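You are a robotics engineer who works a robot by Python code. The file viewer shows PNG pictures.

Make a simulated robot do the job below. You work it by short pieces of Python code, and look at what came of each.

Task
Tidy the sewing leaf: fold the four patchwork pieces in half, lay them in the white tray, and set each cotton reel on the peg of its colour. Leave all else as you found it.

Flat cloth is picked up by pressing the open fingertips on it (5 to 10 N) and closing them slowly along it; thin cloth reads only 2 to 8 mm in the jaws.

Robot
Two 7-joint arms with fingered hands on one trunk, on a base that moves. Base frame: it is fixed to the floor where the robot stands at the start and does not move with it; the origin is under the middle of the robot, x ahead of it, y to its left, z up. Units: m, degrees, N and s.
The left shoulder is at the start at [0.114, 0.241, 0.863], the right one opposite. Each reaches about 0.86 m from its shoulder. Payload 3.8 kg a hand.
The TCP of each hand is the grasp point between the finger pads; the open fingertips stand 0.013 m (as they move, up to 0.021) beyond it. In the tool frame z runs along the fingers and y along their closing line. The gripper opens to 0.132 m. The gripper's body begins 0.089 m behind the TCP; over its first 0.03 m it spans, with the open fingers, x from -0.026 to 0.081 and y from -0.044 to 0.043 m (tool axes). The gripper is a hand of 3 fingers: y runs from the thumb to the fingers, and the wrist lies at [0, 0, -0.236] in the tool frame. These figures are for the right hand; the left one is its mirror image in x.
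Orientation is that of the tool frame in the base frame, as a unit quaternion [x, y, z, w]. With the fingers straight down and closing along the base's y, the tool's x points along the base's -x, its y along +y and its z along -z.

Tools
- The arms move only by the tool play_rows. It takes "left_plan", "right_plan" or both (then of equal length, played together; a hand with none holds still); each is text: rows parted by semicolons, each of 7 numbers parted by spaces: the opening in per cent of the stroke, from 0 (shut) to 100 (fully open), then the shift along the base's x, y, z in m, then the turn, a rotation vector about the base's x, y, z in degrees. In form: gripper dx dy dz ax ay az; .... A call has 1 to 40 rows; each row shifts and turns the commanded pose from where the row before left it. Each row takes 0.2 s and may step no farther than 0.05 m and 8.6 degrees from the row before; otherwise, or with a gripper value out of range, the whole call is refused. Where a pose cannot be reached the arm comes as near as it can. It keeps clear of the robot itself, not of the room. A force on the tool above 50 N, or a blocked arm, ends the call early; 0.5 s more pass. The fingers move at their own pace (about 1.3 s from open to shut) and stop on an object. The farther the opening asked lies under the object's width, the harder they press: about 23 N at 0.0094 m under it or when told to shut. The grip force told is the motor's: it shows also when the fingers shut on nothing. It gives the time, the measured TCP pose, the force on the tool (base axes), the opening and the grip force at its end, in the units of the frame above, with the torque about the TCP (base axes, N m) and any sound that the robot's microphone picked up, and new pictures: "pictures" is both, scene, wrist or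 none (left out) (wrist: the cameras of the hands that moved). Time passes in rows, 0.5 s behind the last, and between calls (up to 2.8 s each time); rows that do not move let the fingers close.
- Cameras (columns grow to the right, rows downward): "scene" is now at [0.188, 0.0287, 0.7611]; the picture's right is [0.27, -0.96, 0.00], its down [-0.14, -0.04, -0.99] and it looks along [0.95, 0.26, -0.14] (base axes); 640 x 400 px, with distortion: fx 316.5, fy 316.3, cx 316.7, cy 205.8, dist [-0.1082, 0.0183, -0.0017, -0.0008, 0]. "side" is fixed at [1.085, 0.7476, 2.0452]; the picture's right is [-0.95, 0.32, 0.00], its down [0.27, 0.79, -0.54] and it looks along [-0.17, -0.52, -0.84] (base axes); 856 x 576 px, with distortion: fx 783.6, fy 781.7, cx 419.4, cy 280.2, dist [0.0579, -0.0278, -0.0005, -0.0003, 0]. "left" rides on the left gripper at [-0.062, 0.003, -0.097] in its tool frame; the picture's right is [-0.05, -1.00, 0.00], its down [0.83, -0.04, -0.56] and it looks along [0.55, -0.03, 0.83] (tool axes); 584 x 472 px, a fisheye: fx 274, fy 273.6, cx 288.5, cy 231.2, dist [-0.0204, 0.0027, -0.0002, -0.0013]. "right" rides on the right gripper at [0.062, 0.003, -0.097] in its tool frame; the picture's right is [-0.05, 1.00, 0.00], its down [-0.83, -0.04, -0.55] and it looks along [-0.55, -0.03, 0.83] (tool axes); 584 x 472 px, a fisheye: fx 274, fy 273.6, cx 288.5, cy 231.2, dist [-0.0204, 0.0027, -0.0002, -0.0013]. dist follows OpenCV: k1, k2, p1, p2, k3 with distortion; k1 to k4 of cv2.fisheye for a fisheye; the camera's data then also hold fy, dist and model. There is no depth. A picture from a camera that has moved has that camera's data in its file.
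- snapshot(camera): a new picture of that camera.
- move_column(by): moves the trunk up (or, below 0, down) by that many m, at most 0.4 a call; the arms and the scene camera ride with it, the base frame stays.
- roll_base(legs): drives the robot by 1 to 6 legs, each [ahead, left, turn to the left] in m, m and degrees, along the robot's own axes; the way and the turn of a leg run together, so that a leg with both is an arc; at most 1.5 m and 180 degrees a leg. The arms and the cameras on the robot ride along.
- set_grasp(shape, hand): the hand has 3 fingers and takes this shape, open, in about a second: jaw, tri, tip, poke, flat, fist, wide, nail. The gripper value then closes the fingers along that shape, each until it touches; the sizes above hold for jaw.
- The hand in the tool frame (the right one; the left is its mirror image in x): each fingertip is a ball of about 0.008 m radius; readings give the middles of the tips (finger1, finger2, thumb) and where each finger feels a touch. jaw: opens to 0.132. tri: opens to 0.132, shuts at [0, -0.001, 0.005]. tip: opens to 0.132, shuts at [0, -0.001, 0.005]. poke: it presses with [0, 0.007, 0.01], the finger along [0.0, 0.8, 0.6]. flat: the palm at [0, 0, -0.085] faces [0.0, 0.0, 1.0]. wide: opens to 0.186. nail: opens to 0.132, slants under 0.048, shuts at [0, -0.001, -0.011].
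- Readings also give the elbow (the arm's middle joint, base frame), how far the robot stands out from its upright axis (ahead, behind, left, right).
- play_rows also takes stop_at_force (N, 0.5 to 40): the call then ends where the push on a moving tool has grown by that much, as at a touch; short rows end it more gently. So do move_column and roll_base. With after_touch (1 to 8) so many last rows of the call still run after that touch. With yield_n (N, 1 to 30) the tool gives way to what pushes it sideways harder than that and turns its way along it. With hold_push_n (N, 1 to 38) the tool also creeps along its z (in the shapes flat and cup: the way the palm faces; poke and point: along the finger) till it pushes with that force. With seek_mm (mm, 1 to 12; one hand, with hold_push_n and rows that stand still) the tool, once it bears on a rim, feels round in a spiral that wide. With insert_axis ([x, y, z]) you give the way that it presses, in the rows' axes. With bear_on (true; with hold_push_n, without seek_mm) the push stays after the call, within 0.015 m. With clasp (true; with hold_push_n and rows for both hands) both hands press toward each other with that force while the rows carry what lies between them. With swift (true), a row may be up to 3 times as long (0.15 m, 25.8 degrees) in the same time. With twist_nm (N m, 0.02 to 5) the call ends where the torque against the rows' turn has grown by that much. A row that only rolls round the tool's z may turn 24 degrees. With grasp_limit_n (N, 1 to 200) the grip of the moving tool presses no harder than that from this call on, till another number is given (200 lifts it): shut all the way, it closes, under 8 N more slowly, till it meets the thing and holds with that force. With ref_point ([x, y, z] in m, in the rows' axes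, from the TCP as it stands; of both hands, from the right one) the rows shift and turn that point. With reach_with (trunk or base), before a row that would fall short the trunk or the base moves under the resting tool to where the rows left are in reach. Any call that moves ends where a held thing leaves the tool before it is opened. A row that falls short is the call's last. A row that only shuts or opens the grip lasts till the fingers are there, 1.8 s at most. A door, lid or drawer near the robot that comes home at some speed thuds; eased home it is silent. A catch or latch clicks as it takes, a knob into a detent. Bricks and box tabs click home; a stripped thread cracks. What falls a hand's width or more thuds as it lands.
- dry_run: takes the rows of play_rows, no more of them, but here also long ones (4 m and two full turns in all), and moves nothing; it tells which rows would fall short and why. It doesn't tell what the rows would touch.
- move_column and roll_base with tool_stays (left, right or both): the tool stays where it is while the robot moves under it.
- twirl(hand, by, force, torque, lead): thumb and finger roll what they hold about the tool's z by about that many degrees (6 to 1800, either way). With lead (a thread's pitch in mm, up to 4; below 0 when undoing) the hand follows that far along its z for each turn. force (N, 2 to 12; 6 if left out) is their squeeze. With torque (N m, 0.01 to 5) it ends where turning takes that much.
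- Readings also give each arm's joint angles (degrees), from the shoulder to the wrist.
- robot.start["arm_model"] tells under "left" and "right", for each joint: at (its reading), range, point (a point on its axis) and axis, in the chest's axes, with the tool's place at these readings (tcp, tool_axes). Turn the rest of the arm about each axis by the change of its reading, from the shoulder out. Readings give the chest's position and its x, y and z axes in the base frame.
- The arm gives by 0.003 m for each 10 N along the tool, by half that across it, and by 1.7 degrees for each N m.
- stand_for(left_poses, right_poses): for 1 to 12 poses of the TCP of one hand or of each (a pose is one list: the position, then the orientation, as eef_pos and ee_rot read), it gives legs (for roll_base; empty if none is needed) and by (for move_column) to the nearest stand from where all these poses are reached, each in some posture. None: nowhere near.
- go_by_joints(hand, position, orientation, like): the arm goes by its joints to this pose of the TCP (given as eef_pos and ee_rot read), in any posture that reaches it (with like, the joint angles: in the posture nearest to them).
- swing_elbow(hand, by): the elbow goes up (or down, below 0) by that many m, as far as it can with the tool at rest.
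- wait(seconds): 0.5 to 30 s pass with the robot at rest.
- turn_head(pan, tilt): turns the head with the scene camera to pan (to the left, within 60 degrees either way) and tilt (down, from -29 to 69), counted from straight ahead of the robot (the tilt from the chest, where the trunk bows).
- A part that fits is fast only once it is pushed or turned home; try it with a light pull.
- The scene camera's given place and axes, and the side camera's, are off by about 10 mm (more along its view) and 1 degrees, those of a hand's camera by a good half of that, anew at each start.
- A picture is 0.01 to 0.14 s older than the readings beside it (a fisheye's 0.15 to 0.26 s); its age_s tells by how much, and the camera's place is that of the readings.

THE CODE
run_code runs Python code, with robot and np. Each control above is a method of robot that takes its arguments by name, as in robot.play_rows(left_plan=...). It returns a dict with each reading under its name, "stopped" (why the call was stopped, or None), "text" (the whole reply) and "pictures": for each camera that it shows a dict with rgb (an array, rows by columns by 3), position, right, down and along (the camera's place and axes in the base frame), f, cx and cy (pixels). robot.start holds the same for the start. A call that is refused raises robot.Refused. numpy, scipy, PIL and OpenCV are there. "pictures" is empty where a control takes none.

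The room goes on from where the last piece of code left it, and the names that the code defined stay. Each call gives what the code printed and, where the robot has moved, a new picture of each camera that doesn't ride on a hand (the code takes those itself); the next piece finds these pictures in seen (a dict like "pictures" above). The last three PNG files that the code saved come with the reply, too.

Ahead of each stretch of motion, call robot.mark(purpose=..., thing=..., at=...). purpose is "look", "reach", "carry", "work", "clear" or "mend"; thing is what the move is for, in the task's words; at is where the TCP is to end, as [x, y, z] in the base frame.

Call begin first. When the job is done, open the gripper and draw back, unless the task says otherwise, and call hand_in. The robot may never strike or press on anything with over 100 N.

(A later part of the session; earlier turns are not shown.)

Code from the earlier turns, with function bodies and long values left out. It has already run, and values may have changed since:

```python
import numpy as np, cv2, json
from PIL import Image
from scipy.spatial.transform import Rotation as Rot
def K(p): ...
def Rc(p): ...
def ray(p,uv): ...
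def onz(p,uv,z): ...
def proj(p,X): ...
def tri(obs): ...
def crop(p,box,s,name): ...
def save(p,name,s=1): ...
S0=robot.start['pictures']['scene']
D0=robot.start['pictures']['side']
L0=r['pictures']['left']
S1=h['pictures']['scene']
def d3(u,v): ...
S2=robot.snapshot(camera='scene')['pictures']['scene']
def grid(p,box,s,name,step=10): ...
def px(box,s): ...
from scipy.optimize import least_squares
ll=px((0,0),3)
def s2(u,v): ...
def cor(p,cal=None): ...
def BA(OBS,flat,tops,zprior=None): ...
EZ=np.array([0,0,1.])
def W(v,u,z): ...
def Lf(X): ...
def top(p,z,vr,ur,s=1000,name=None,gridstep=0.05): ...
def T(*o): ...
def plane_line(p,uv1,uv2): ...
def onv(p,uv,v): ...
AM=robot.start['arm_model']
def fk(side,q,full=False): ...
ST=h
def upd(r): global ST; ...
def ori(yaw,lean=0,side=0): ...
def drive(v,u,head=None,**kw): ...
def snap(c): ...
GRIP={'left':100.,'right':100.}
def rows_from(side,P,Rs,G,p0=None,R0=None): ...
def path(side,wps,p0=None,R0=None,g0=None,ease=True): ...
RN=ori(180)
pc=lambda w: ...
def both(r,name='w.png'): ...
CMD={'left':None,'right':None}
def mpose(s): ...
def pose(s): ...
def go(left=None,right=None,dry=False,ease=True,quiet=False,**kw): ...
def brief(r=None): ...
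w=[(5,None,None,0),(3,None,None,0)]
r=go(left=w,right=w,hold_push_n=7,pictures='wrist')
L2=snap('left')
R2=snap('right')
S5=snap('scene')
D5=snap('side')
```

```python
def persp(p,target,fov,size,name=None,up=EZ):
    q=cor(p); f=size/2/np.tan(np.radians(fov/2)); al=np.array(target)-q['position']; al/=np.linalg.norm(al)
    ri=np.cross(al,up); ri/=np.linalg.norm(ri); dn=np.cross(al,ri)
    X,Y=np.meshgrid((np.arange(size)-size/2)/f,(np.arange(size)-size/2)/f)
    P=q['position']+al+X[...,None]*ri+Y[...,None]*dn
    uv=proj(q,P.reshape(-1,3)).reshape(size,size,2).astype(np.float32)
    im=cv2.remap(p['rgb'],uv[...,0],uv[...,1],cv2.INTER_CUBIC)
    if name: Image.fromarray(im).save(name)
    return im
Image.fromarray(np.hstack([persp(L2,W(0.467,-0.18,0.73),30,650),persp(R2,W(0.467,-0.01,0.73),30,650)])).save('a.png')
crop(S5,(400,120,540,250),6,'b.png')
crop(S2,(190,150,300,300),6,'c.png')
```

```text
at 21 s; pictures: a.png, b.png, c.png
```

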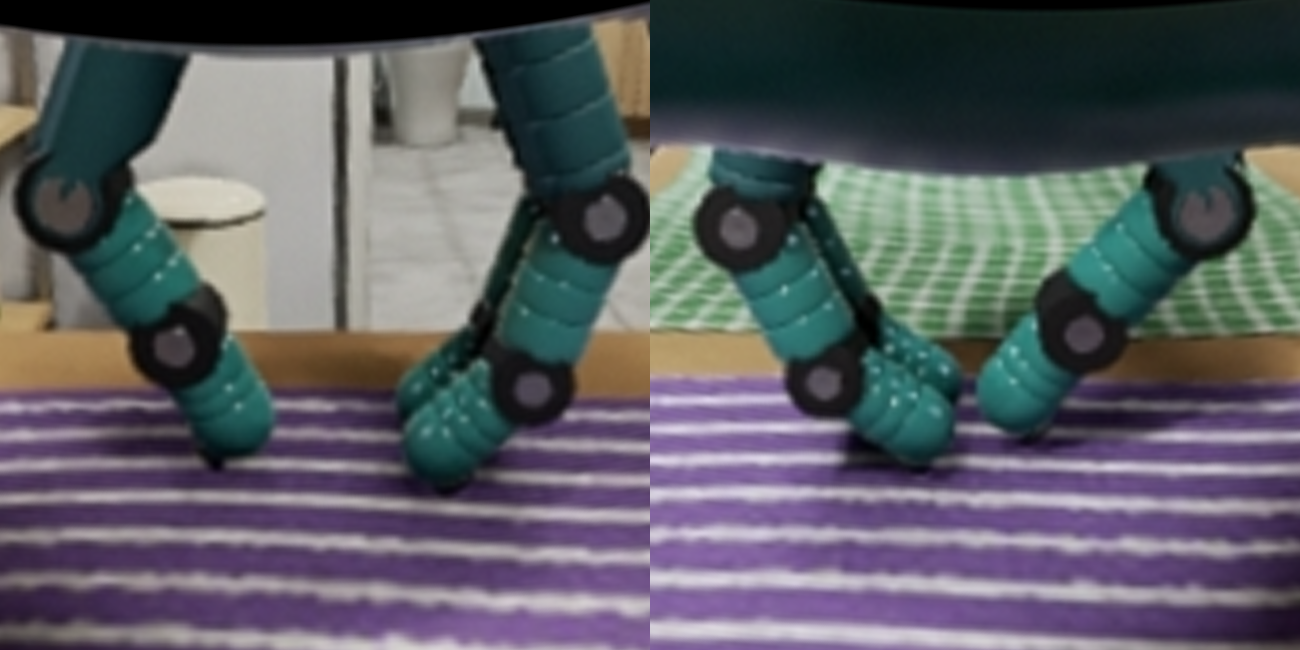

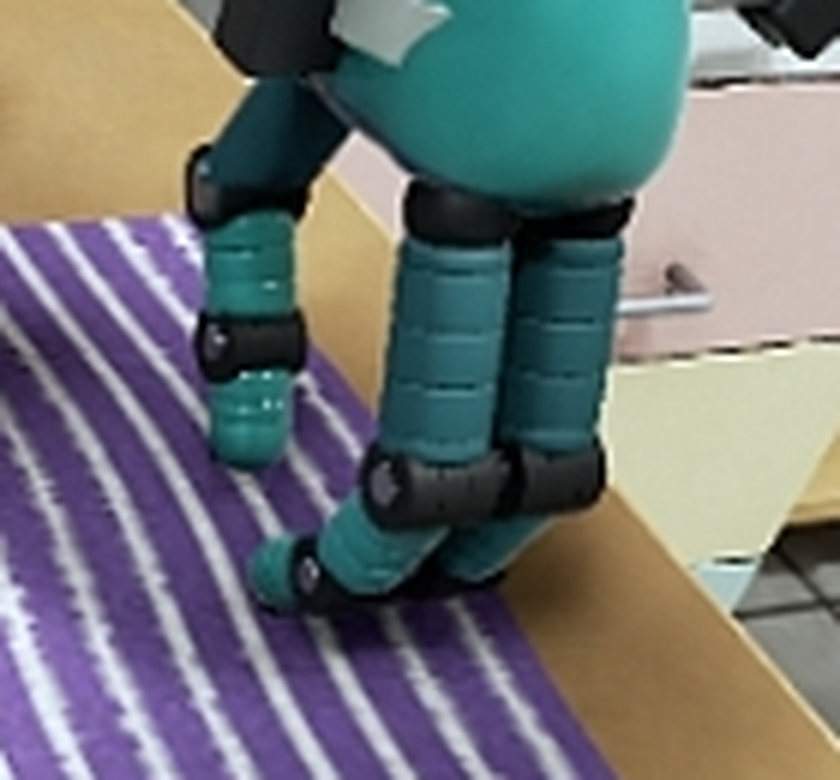

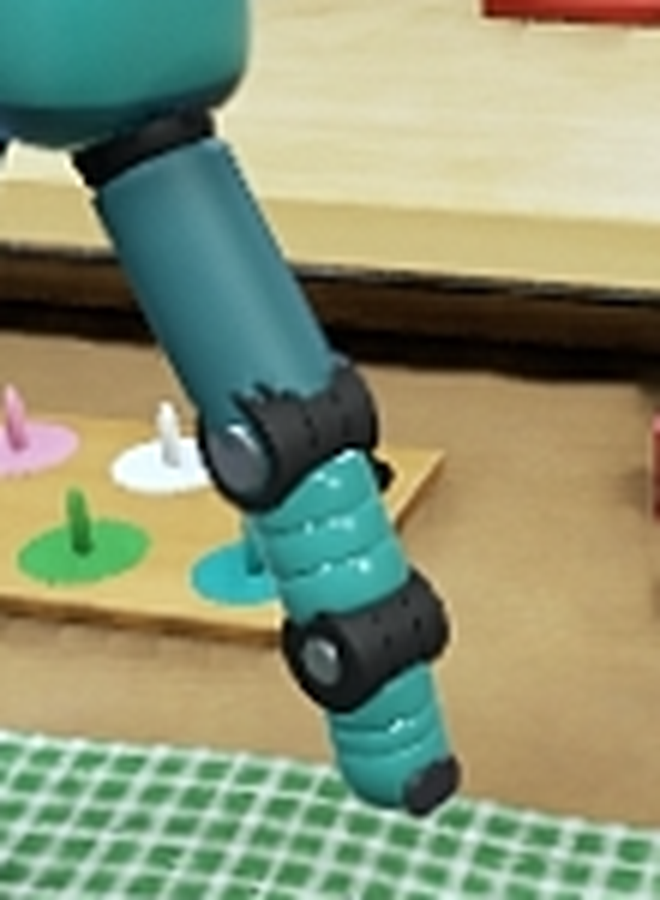

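```python
robot.mark(purpose='mend',thing='purple patchwork piece',at=W(0.468,-0.18,0.711).tolist())
GRIP.update(left=13,right=18); CMD.update(left=None,right=None)
RP=ori(180,-0.5)
r=go(left=[(3,(0.470,-0.010,0.725),RP,30),(6,None,None,100),(3,(0.470,-0.010,0.715),RP,100)],right=[(3,(0.468,-0.180,0.725),RP,30),(6,None,None,100),(3,(0.468,-0.180,0.715),RP,100)],quiet=True)
r=go(left=[(7,None,None,None)],right=[(7,None,None,None)],hold_push_n=8,pictures='wrist')
both(r); print(r['text'])
```

```text
t 27.9 stopped None base [0.0011 0.0476] 24.5 chest z 1.1399
  left [ 0.47   -0.0101  0.7109] z [-0.004 -0.    -1.   ] y [-1.     0.002  0.004] F [-0.   1.1  6.5] open 0.1311 gf 0.1 q [77.4, 12.8, -63.5, 68.6, -122.6, 87.2, 67.1]
  right [ 0.467  -0.1813  0.7102] z [-0.006 -0.002 -1.   ] y [-1.     0.005  0.006] F [-1.1 -1.   6.5] open 0.1321 gf 0.0 q [77.4, 59.8, -81.6, 97.0, -104.2, 66.8, 57.6]
time_s: 27.9
left_eef_pos: [0.4319, 0.1857, 0.7109]
left_ee_rot: [0.841, -0.542, -0.001, 0.002]
left_contact_force: [-0.4, 1.6, 7.7]
left_mean force: [-0.49, 0.97, 6.47]
left_moment: [0.13, -0.14, 0.06]
left_opening: 0.1311
left_gripper_force: 0.1
left_shape: jaw
left_fingertips: [[-0.0122, 0.0739, 0.0051], [0.0116, 0.0743, 0.0043], [0.0003, -0.0744, 0.0042]]
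left_joint angles: [77.4, 12.8, -63.5, 68.6, -122.6, 87.2, 67.1]
left_elbow: [0.1983, 0.3682, 0.9765]
right_eef_pos: [0.5001, 0.0287, 0.7102]
right_ee_rot: [0.84, -0.543, -0.001, 0.003]
right_contact_force: [-0.6, -1.3, 7.3]
right_mean force: [-0.61, -1.4, 6.49]
right_moment: [0.08, -0.26, -0.03]
right_opening: 0.1321
right_gripper_force: 0.0
right_shape: jaw
right_fingertips: [[0.0118, 0.0733, 0.0044], [-0.0123, 0.0741, 0.0048], [0.0006, -0.0755, 0.0042]]
right_joint angles: [77.4, 59.8, -81.6, 97.0, -104.2, 66.8, 57.6]
right_elbow: [0.4357, -0.2365, 1.0734]
left joints allow a turn about the tool's z of: [240.0, -120.0]
right joints allow a turn about the tool's z of: [120.0, -230.0]
trunk travel left (down, up): [-0.435, 0.046]
robot x, y, heading: [-0.0187, 0.0438, 24.5]
stands out: [0.56, 0.28, 0.307, 0.515]
chest position: [-0.007, 0.0486, 1.1399]
chest axes: [[0.8643, 0.3953, -0.3111], [-0.416, 0.9094, -0.0002], [0.2828, 0.1296, 0.9504]]
head pan, tilt: [-9.9, 41.9]
at 28 s; pictures: scene, side, w.png
```

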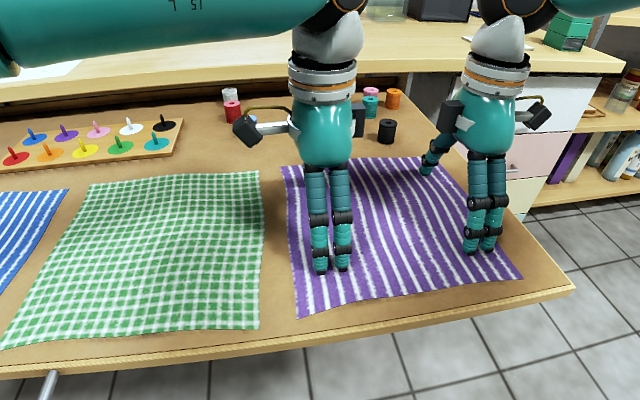

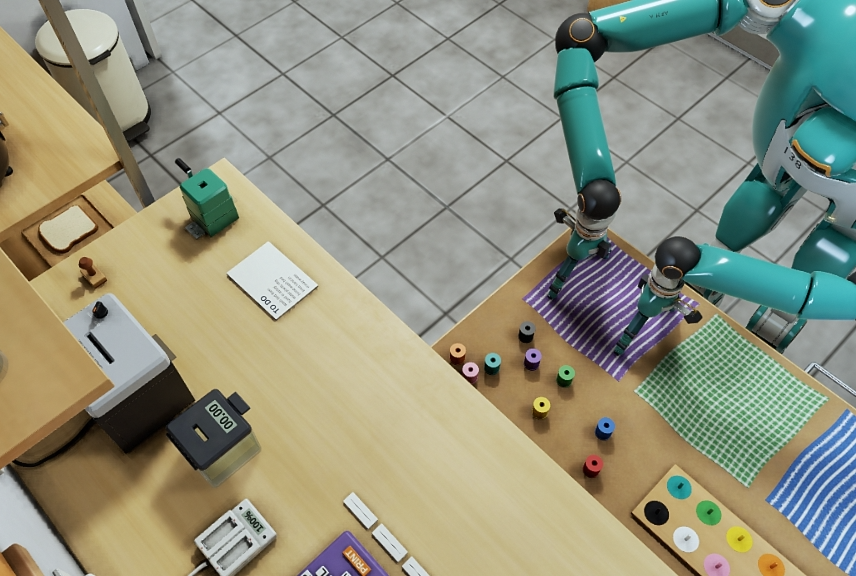

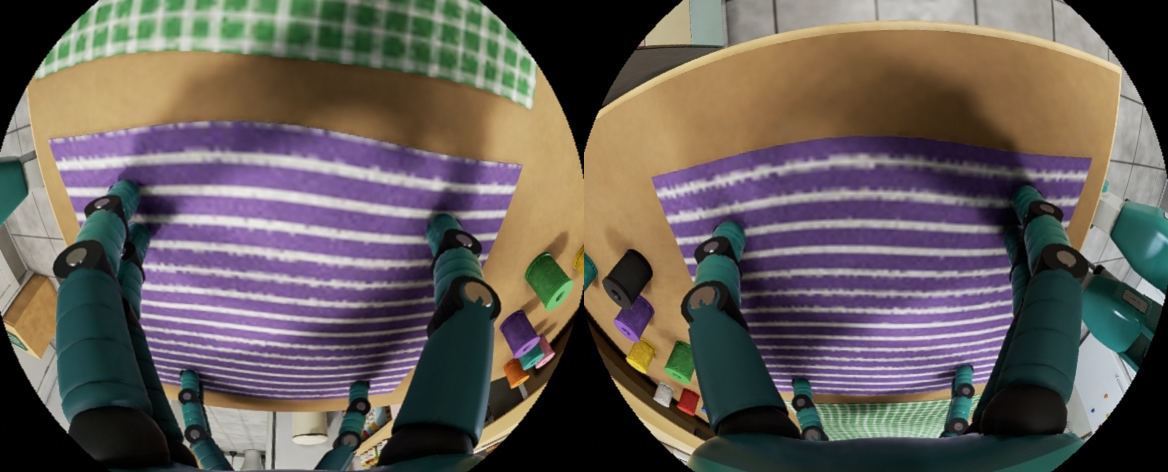

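```python
robot.mark(purpose='work',thing='purple patchwork piece',at=W(0.468,-0.18,0.711).tolist())
w=[(1,None,None,0),(1,None,None,0)]
w=[(8,None,None,0),(1,None,None,0)]
r=go(left=w,right=w,hold_push_n=8,pictures='wrist'); both(r)
print(r['left_fingertips'],r['right_fingertips'],r['left_moment'],r['right_moment'])
```

```text
t 30.4 stopped stopped in row 9 (right hand): the held thing left the tool; the commanded pose is now the measured one base [0.0011 0.0476] 24.5 chest z 1.1392
  left [ 0.4696 -0.0121  0.7117] z [-0.015 -0.002 -1.   ] y [-1.     0.005  0.015] F [-1.6  0.3  8.4] open 0.0629 gf 0.1 q [77.7, 12.6, -63.2, 68.4, -121.9, 87.5, 66.7]
  right [ 0.4709 -0.1806  0.7119] z [ 0.003 -0.001 -1.   ] y [-1.     0.002 -0.003] F [-0.8  0.1  7.8] open 0.044 gf 0.0 q [77.6, 60.0, -81.3, 97.0, -104.2, 66.8, 57.4]
  > stopped in row 9 (right hand): the held thing left the tool; the commanded pose is now the measured one
[[-0.0116, 0.0442, 0.0042], [0.0122, 0.0425, 0.0059], [0.0003, -0.0367, 0.0032]] [[0.0124, 0.021, 0.0047], [-0.0124, 0.0202, 0.0052], [0.0001, -0.0406, 0.0044]] [0.01, 0.04, 0.0] [0.0, 0.04, 0.02]
at 30 s; pictures: scene, side, w.png
```

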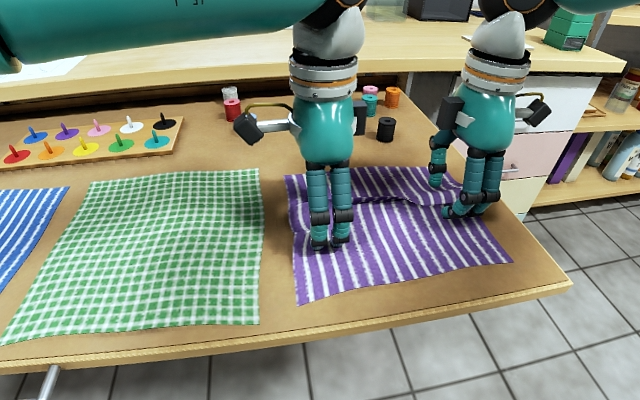

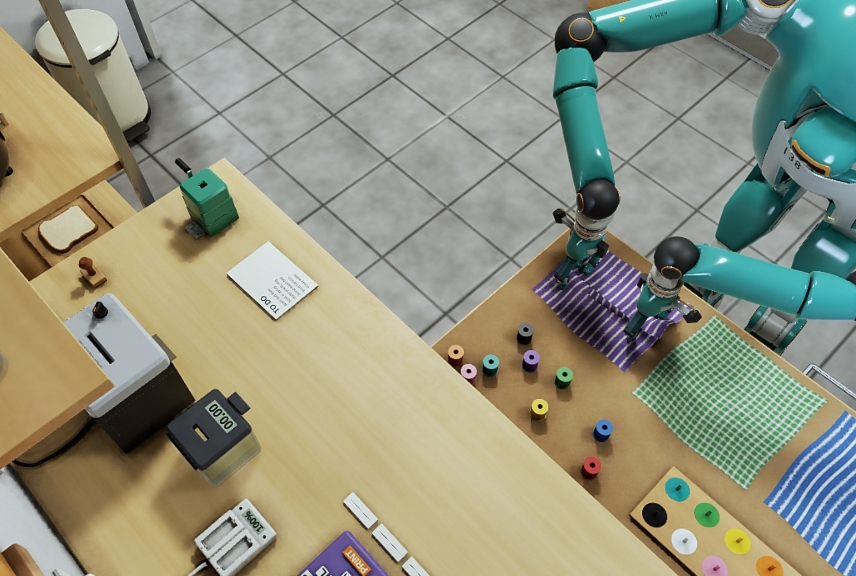

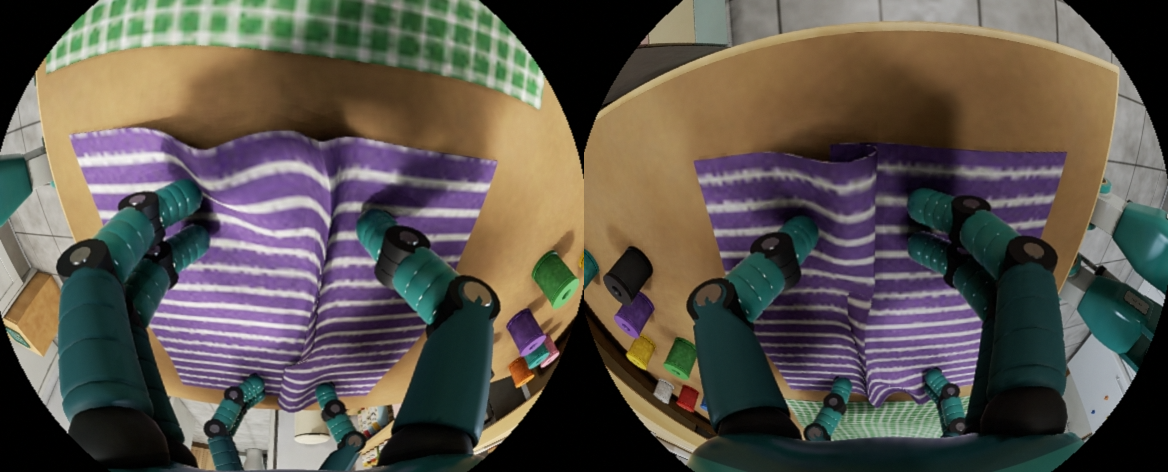

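```python
GRIP.update(left=0,right=0)
w=[(1,None,None,0),(2,None,None,0)]
r=go(left=w,right=w,hold_push_n=5,pictures='wrist'); both(r)
print(r['left_fingertips'],r['right_fingertips'],r['left_moment'],r['right_moment'])
```

```text
t 34.0 stopped None base [0.0011 0.0476] 24.5 chest z 1.1407
  left [ 0.4701 -0.0117  0.7121] z [-0.016 -0.005 -1.   ] y [-1.     0.003  0.016] F [ 1.7 -0.6  4.2] open 0.0124 gf 23.2 q [77.7, 12.5, -63.2, 68.1, -121.9, 87.4, 66.7]
  right [ 0.4705 -0.1797  0.7128] z [ 0.003 -0.001 -1.   ] y [-1.     0.    -0.003] F [-0.8  0.9  3. ] open 0.0 gf 22.8 q [77.5, 59.8, -81.4, 96.8, -104.2, 66.8, 57.4]
[[-0.0122, 0.0255, 0.0037], [0.0125, 0.027, 0.0042], [0.0, 0.0111, -0.0024]] [[0.0121, 0.0011, 0.0054], [-0.0117, -0.0015, 0.0046], [0.0, -0.0117, 0.0039]] [-0.02, 0.15, 0.01] [0.0, -0.04, 0.06]
at 34 s; pictures: scene, side, w.png
```

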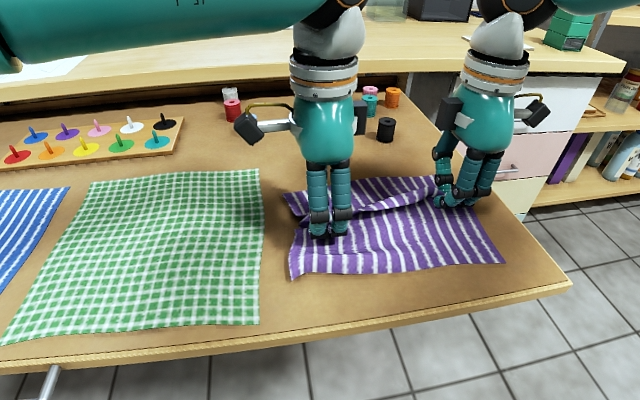

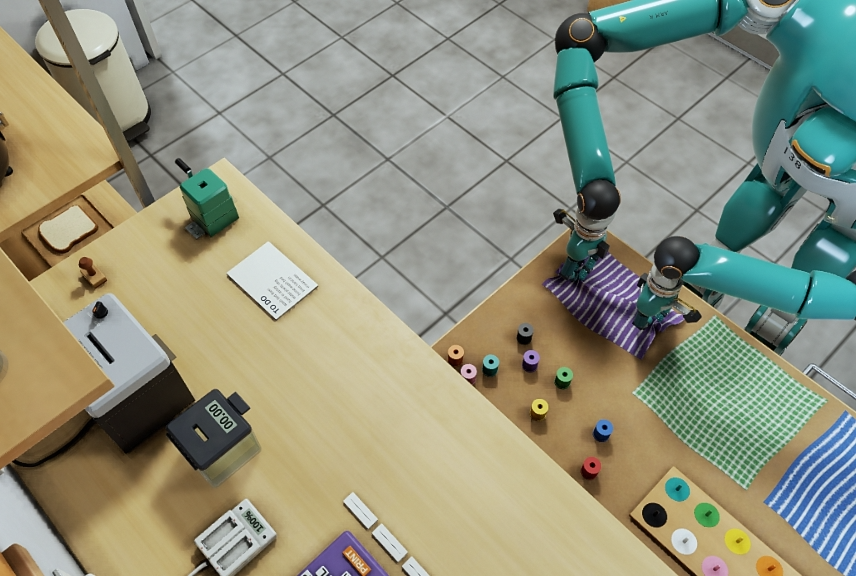

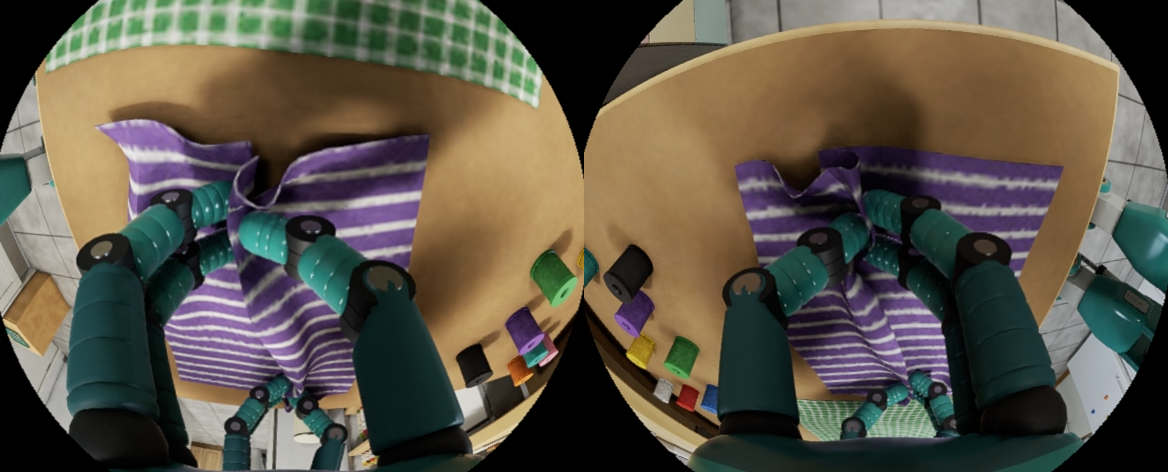

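```python
L2=snap('left'); R2=snap('right'); S5=snap('scene'); D5=snap('side')
Image.fromarray(np.vstack([np.hstack([top(S5,0.70,(0.30,0.62),(-0.28,0.08),1800),top(D5,0.70,(0.30,0.62),(-0.28,0.08),1800)]),np.hstack([top(L2,0.70,(0.30,0.62),(-0.28,0.08),1800),top(R2,0.70,(0.30,0.62),(-0.28,0.08),1800)])])).save('a.png')
crop(L2,(80,100,450,400),3,'b.png'); crop(R2,(130,120,500,420),3,'c.png')
```

```text
at 34 s; pictures: a.png, b.png, c.png
```

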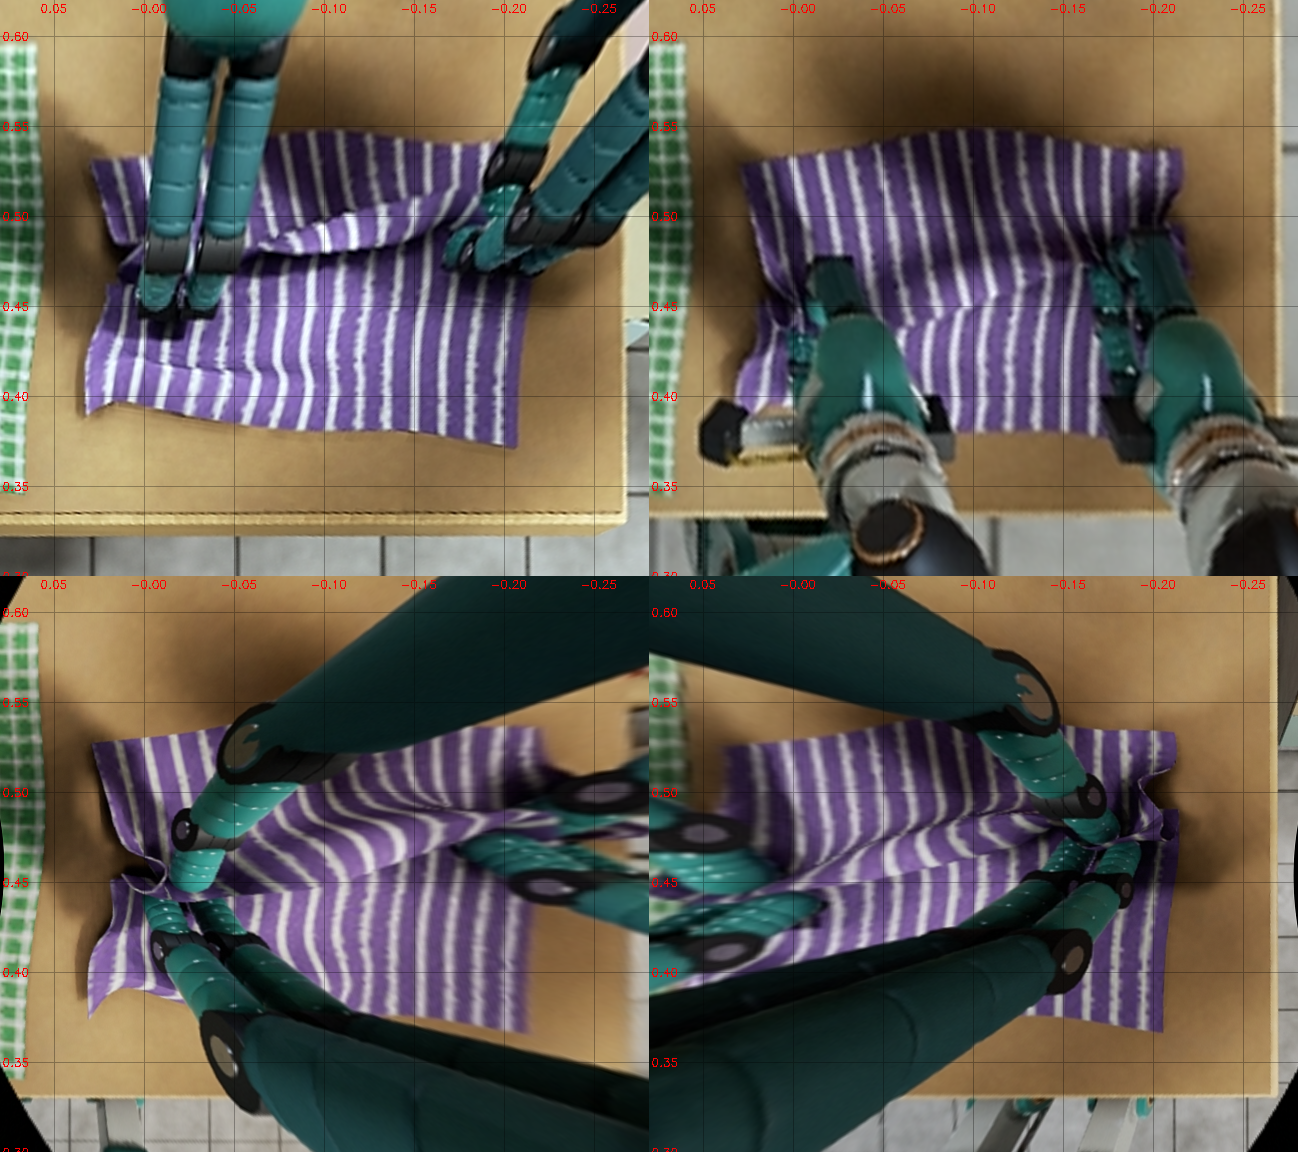

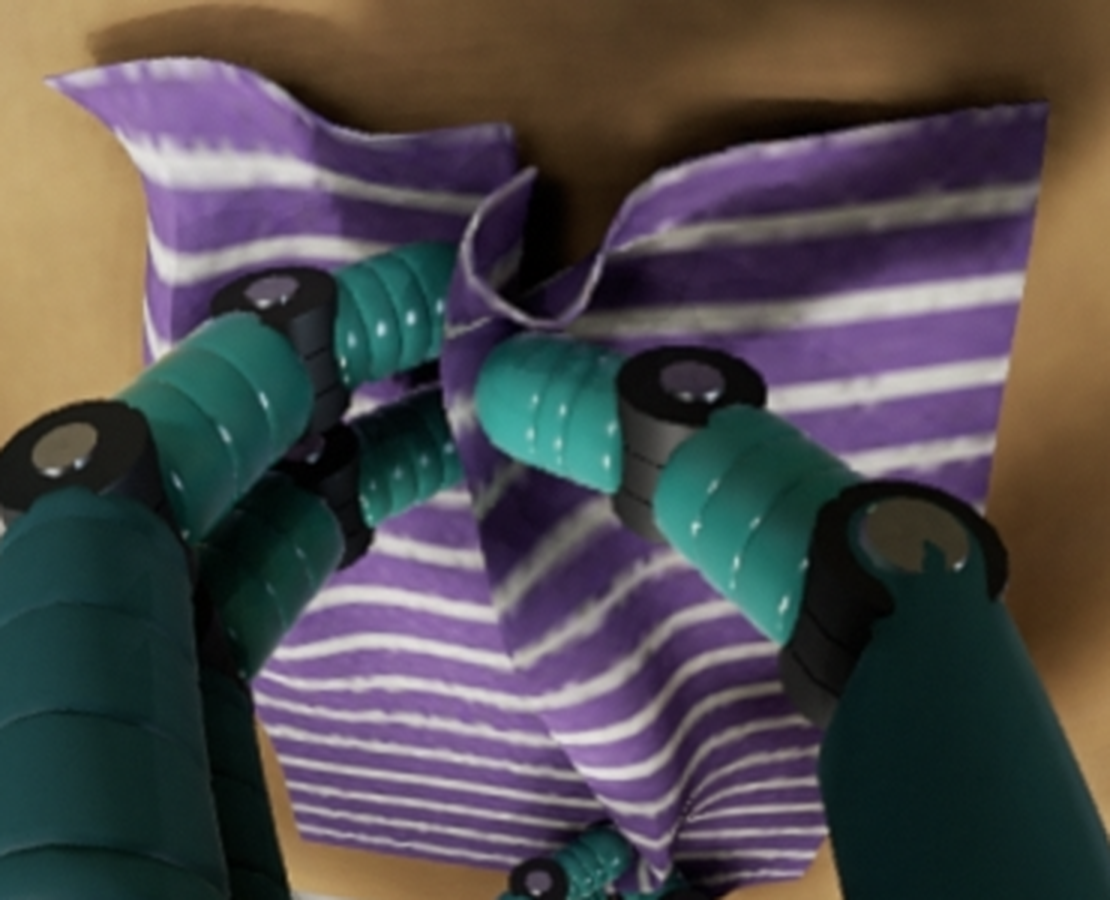

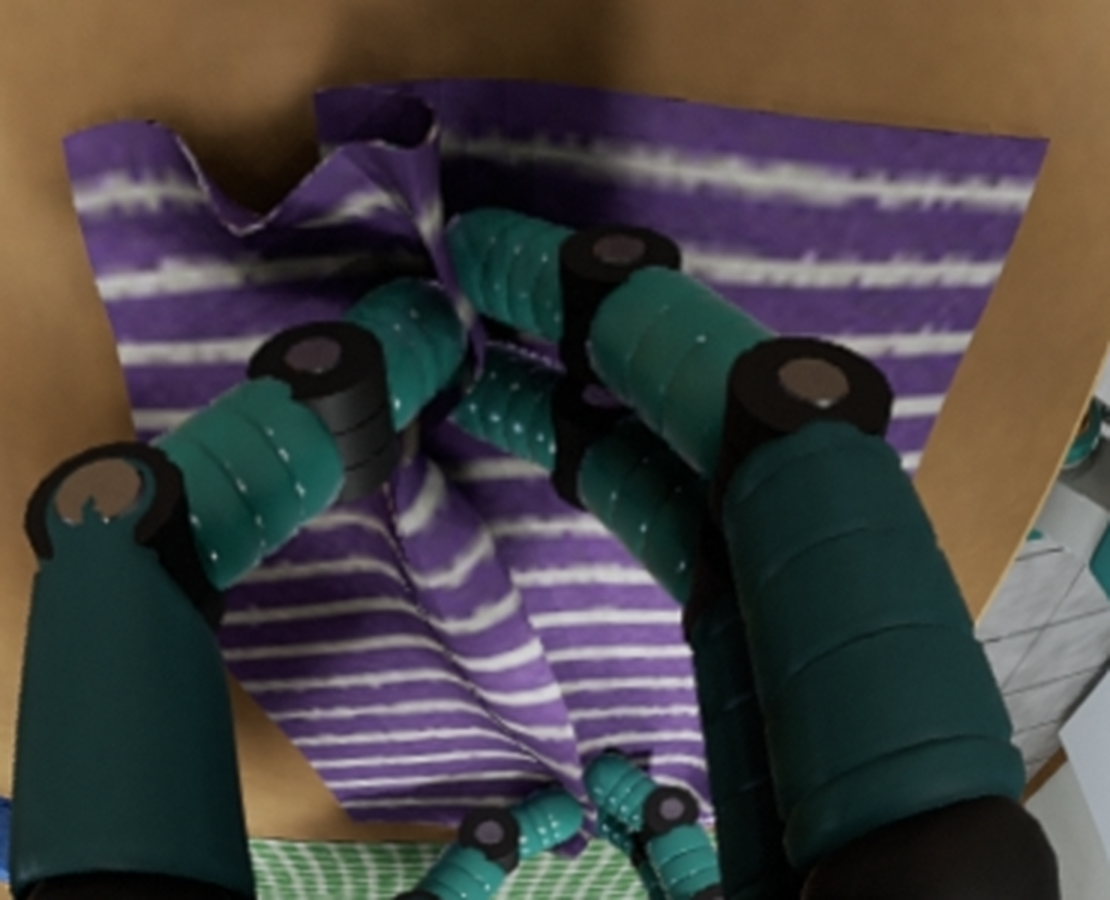

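```python
robot.mark(purpose='work',thing='purple patchwork piece',at=W(0.494,-0.18,0.85).tolist())
r=go(left=[(3,(0.472,-0.011,0.73),None,0),(9,(0.518,-0.010,0.845),RN,0),(2,None,None,0)],right=[(3,(0.471,-0.18,0.73),None,0),(9,(0.494,-0.180,0.85),RN,0),(2,None,None,0)],pictures='wrist'); both(r)
print(r['left_fingertips'],r['right_fingertips'])
S5=snap('scene'); crop(S5,(250,40,560,290),4,'a.png')
```

```text
t 36.9 stopped None base [0.0011 0.0476] 24.5 chest z 1.1393
  left [ 0.5192 -0.0093  0.842 ] z [-0.004  0.002 -1.   ] y [-1.     0.005  0.004] F [-0.5 -1.5 -0.1] open 0.0117 gf 22.3 q [90.4, 15.2, -56.5, 66.6, -113.6, 97.6, 64.2]
  right [ 0.493  -0.1813  0.8469] z [ 0.  0. -1.] y [-1.     0.002  0.   ] F [-0.1  1.8 -0.2] open 0.0 gf 23.7 q [88.2, 66.5, -74.0, 101.5, -92.5, 80.0, 55.0]
[[-0.0123, 0.0255, 0.0033], [0.0119, 0.0269, 0.0038], [0.0, 0.0111, -0.0024]] [[0.0121, 0.0011, 0.0054], [-0.0119, -0.0009, 0.0035], [-0.0004, -0.012, 0.0036]]
at 37 s; pictures: scene, side, w.png, a.png
```

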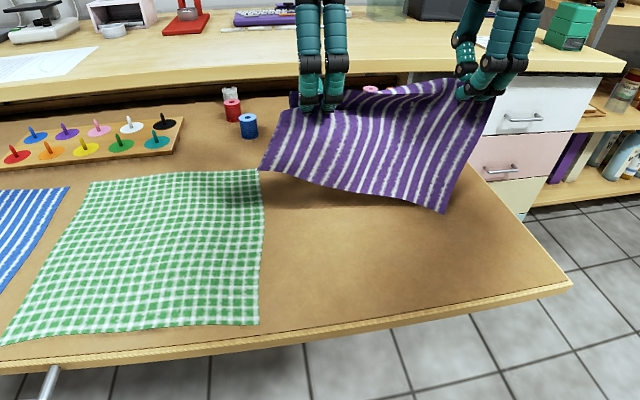

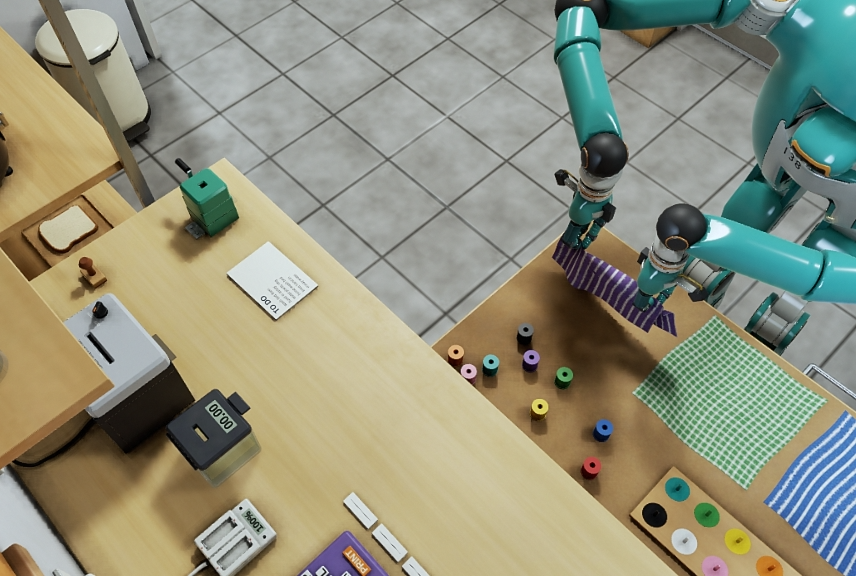

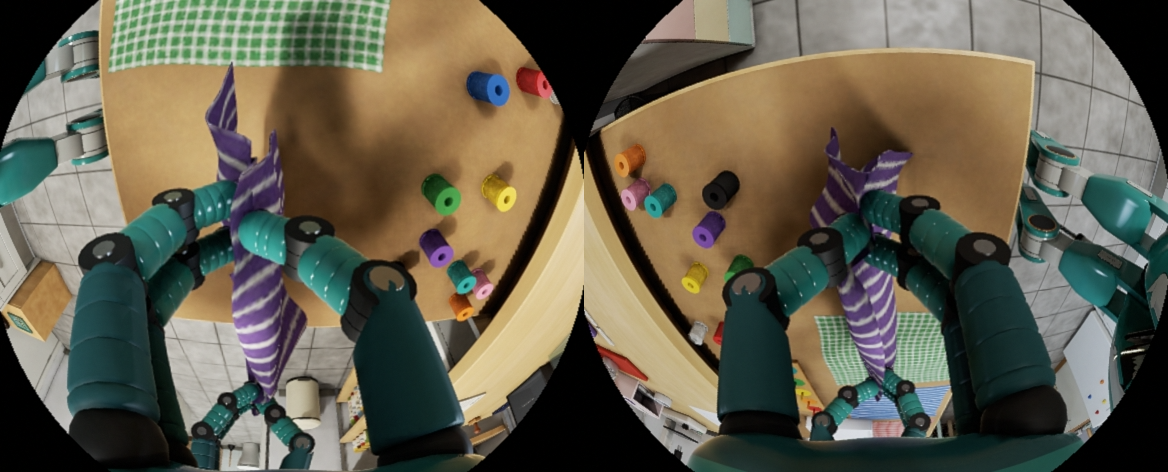

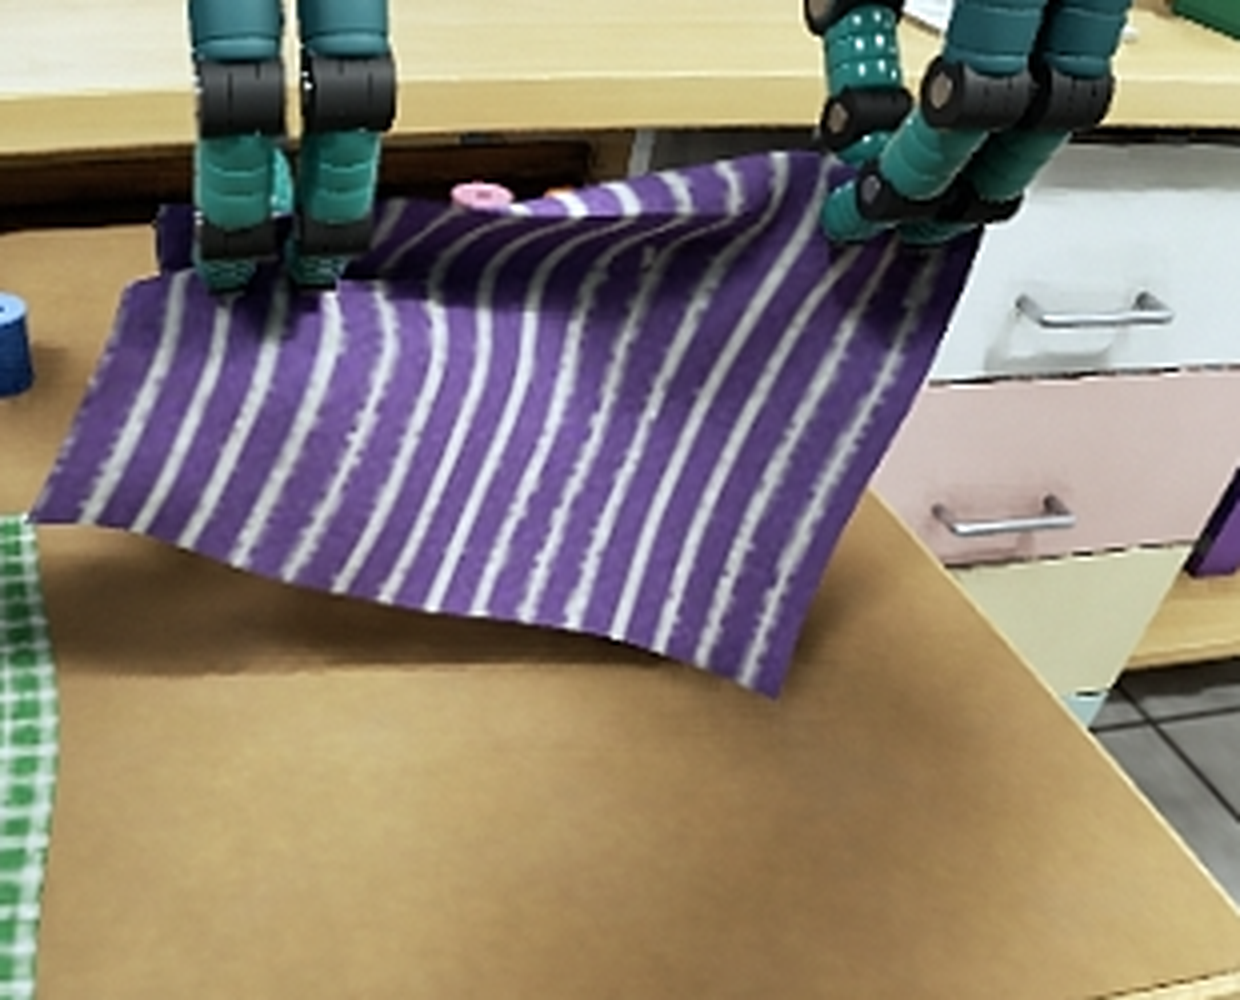

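```python
L2=snap('left'); R2=snap('right'); D5=snap('side')
print('nearL',T((S5,(257.5,170)),(L2,(232,62))))
print('nearR',T((S5,(444,214)),(R2,(328,153))))
crop(D5,(530,200,710,360),6,'a.png')
crop(L2,(170,40,350,420),3,'b.png'); crop(R2,(190,100,370,420),3,'c.png')
```

```text
nearL (array([0.4811, 0.0558, 0.7761]), [array([-0.9,  0.1]), array([0. , 1.5])])
nearR (array([ 0.456 , -0.1692,  0.7022]), [array([-0.3, -0.1]), array([ 0.2, -0.3])])
at 37 s; pictures: a.png, b.png, c.png
```

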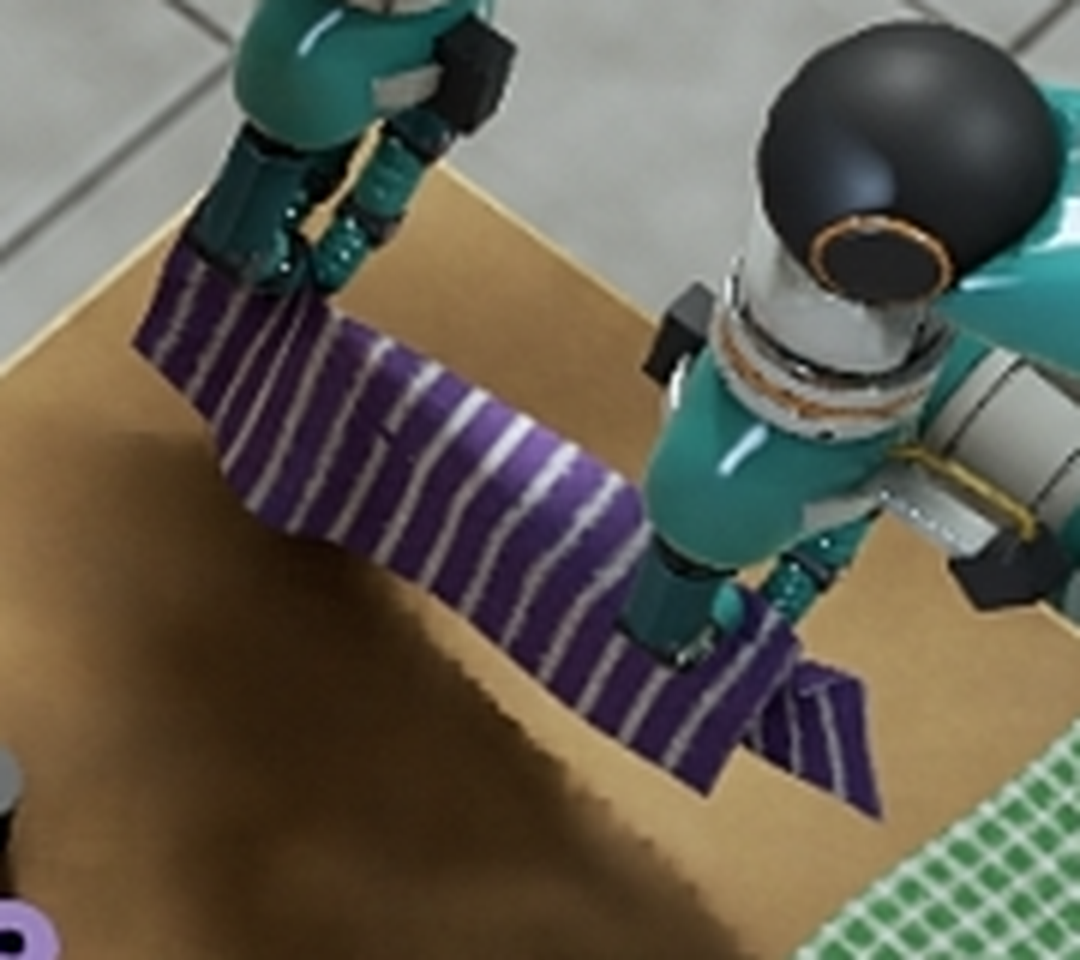

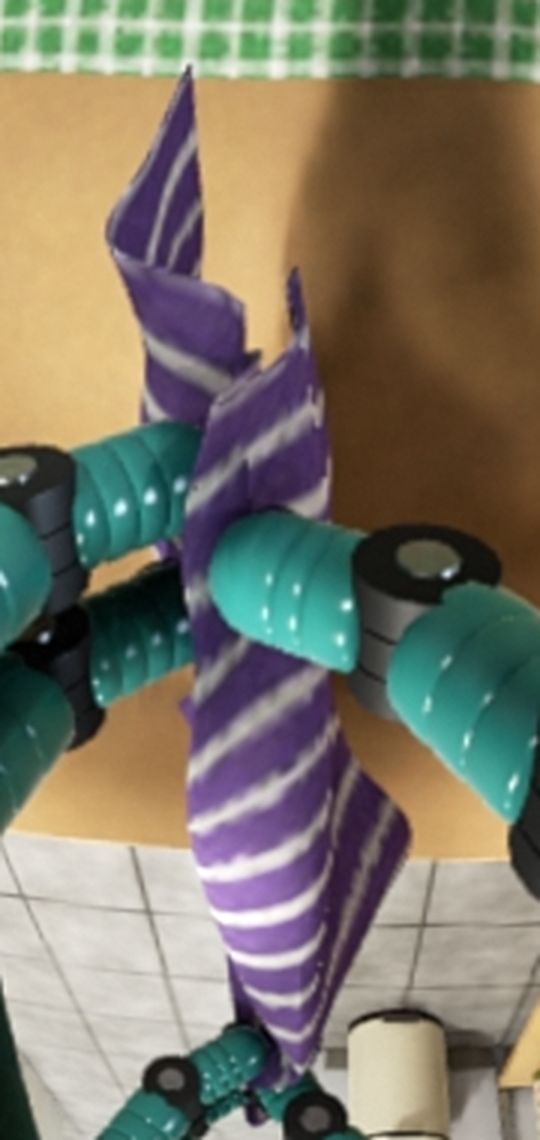

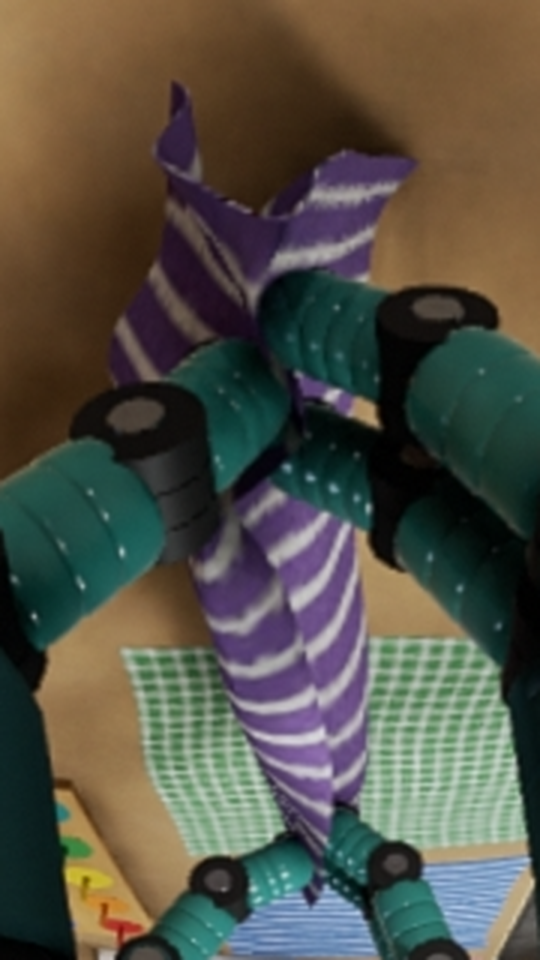

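```python
a=px((530,200),6); b=px((170,40),3); c=px((190,100),3)
print('farL',T((D5,a(707,797)),(L2,b(294,266))))
print('farR',T((D5,a(133,343)),(R2,c(176,81))))
print('nearL',T((S5,(257.5,170)),(L2,(232,62)),(D5,a(881,820))))
```

```text
farL (array([0.5001, 0.0098, 0.7452]), [array([-0., -0.]), array([ 0. , -0.2])])
farR (array([ 0.5179, -0.2156,  0.7778]), [array([1.2, 0.1]), array([-2.4, -2.6])])
nearL (array([0.4831, 0.056 , 0.7736]), [array([-0.8,  0.9]), array([4.3, 1.2]), array([ 0.8, -1. ])])
at 37 s; pictures: none, as the robot has not moved
```

```python
print('handle corner R',T((D0,d3(1178,493)),(L0,ll(787,893))))
print('handle corner L in L0 on z', [Lf(onz(cor(L0),ll(541,953),z))[0] for z in (0.67,0.68,0.69)])
print('front face S1',onv(S1,[s2(640,296),s2(640,372)],0.326), onv(S0,[(320,301),(320,326)],0.326))
def P7(v,u,z,R): return list(map(float,W(v,u,z)))+list(map(float,R.as_quat()))
RG=ori(180,50)
print(robot.stand_for(left_poses=[P7(0.32,-0.03,0.69,RG),P7(0.32,-0.03,0.95,ori(180,20)),P7(0.43,-0.03,0.73,ori(180,-30))],right_poses=[P7(0.32,-0.2,0.69,RG),P7(0.32,-0.2,0.95,ori(180,20)),P7(0.43,-0.2,0.73,ori(180,-30))]))
def ik(side,X,R,base,q0=None,chest=None):
    # base=(v,u); chest pose as now, shifted
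    b0=np.r_[ST['robot x, y, heading'][:2],0]; cp=np.array(ST['chest position'])-b0+W(base[0],base[1],0); C=np.array(ST['chest axes']).T
    p=C.T@(W(*X)-cp); Rt=C.T@R.as_matrix(); rg=np.array(AM[side]['range']); q0=np.array(ST[side+'_joint angles'] if q0 is None else q0,float)
    def f(q):
        pp,RR=fk(side,q); return np.r_[(pp-p)*1000,Rot.from_matrix(RR@Rt.T).as_rotvec()*200,(q-q0)*0.01]
    s=least_squares(f,np.clip(q0,rg[:,0]+1,rg[:,1]-1),bounds=(rg[:,0],rg[:,1]))
    pts=fk(side,s.x,True)[2]
    return s.x.round(0),round(float(np.linalg.norm(s.fun[:6])),1),Lf(C@pts[3]+cp).round(2)
for bv in (-0.12,-0.19):
  for X,R in (((0.32,0,0.69),RG),((0.32,0,0.95),ori(180,20)),((0.43,0,0.73),ori(180,-30))):
    print(bv,X,ik('left',(X[0],-0.03,X[2]),R,(bv,0.045)),ik('right',(X[0],-0.2,X[2]),R,(bv,0.045)))
```

```text
handle corner R (array([0.2969, 0.256 , 0.691 ]), [array([ 0.1, -0.1]), array([-0.1, -0.1])])
handle corner L in L0 on z [array([0.275 , 0.4174, 0.67  ]), array([0.2846, 0.4062, 0.68  ]), array([0.2943, 0.395 , 0.69  ])]
front face S1 [[0.326  0.0159 0.7001]
 [0.326  0.0156 0.6817]] [[ 0.326  -0.0677  0.6957]
 [ 0.326  -0.0679  0.6827]]
{'stopped': None, 'text': 'legs: [[0.15, 0.15, 0.0], [0.0, 0.0, -30.0]]\nby: -0.1', 'legs': [[0.15, 0.15, 0.0], [0.0, 0.0, -30.0]], 'by': -0.1, 'pictures': {}}
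-0.12 (0.32, 0, 0.69) (array([  85.,    8., -107.,   91., -164.,   88.,  125.]), 0.0, array([0.22, 0.22, 0.99])) (array([   4.,  -23.,   22.,  118., -164.,   52.,  -39.]), 12.9, array([-0.14, -0.08,  0.83]))
-0.12 (0.32, 0, 0.95) (array([  94.,   18.,  -55.,  103., -122.,  112.,   91.]), 0.0, array([0.25, 0.25, 1.08])) (array([  91.,   86.,  -66.,  133., -102.,   78.,   72.]), 0.0, array([ 0.1 , -0.47,  1.2 ]))
-0.12 (0.43, 0, 0.73) (array([ 97.,  -2., -83.,  11., -74.,  85.,  32.]), 61.1, array([0.21, 0.14, 1.05])) (array([ 89.,  23., -83.,  11., -80.,  97.,   5.]), 14.9, array([ 0.24, -0.2 ,  1.04]))
-0.19 (0.32, 0, 0.69) (array([  85.,   10., -103.,   80., -164.,   78.,  118.]), 0.0, array([0.15, 0.23, 1.  ])) (array([  19.,  -23.,   32.,  108., -164.,   52.,  -44.]), 20.6, array([-0.14, -0.08,  0.83]))
-0.19 (0.32, 0, 0.95) (array([  97.,   19.,  -56.,   89., -123.,  104.,   80.]), 0.0, array([0.19, 0.25, 1.09])) (array([  93.,   79.,  -68.,  118., -102.,   77.,   63.]), 0.0, array([ 0.07, -0.44,  1.18]))
-0.19 (0.43, 0, 0.73) (array([ 98.,   0., -83.,  11., -74.,  78.,  30.]), 100.4, array([0.15, 0.15, 1.06])) (array([ 91.,  23., -84.,  11., -79.,  90.,   5.]), 58.0, array([ 0.18, -0.2 ,  1.05]))
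at 37 s; pictures: scene, side
```

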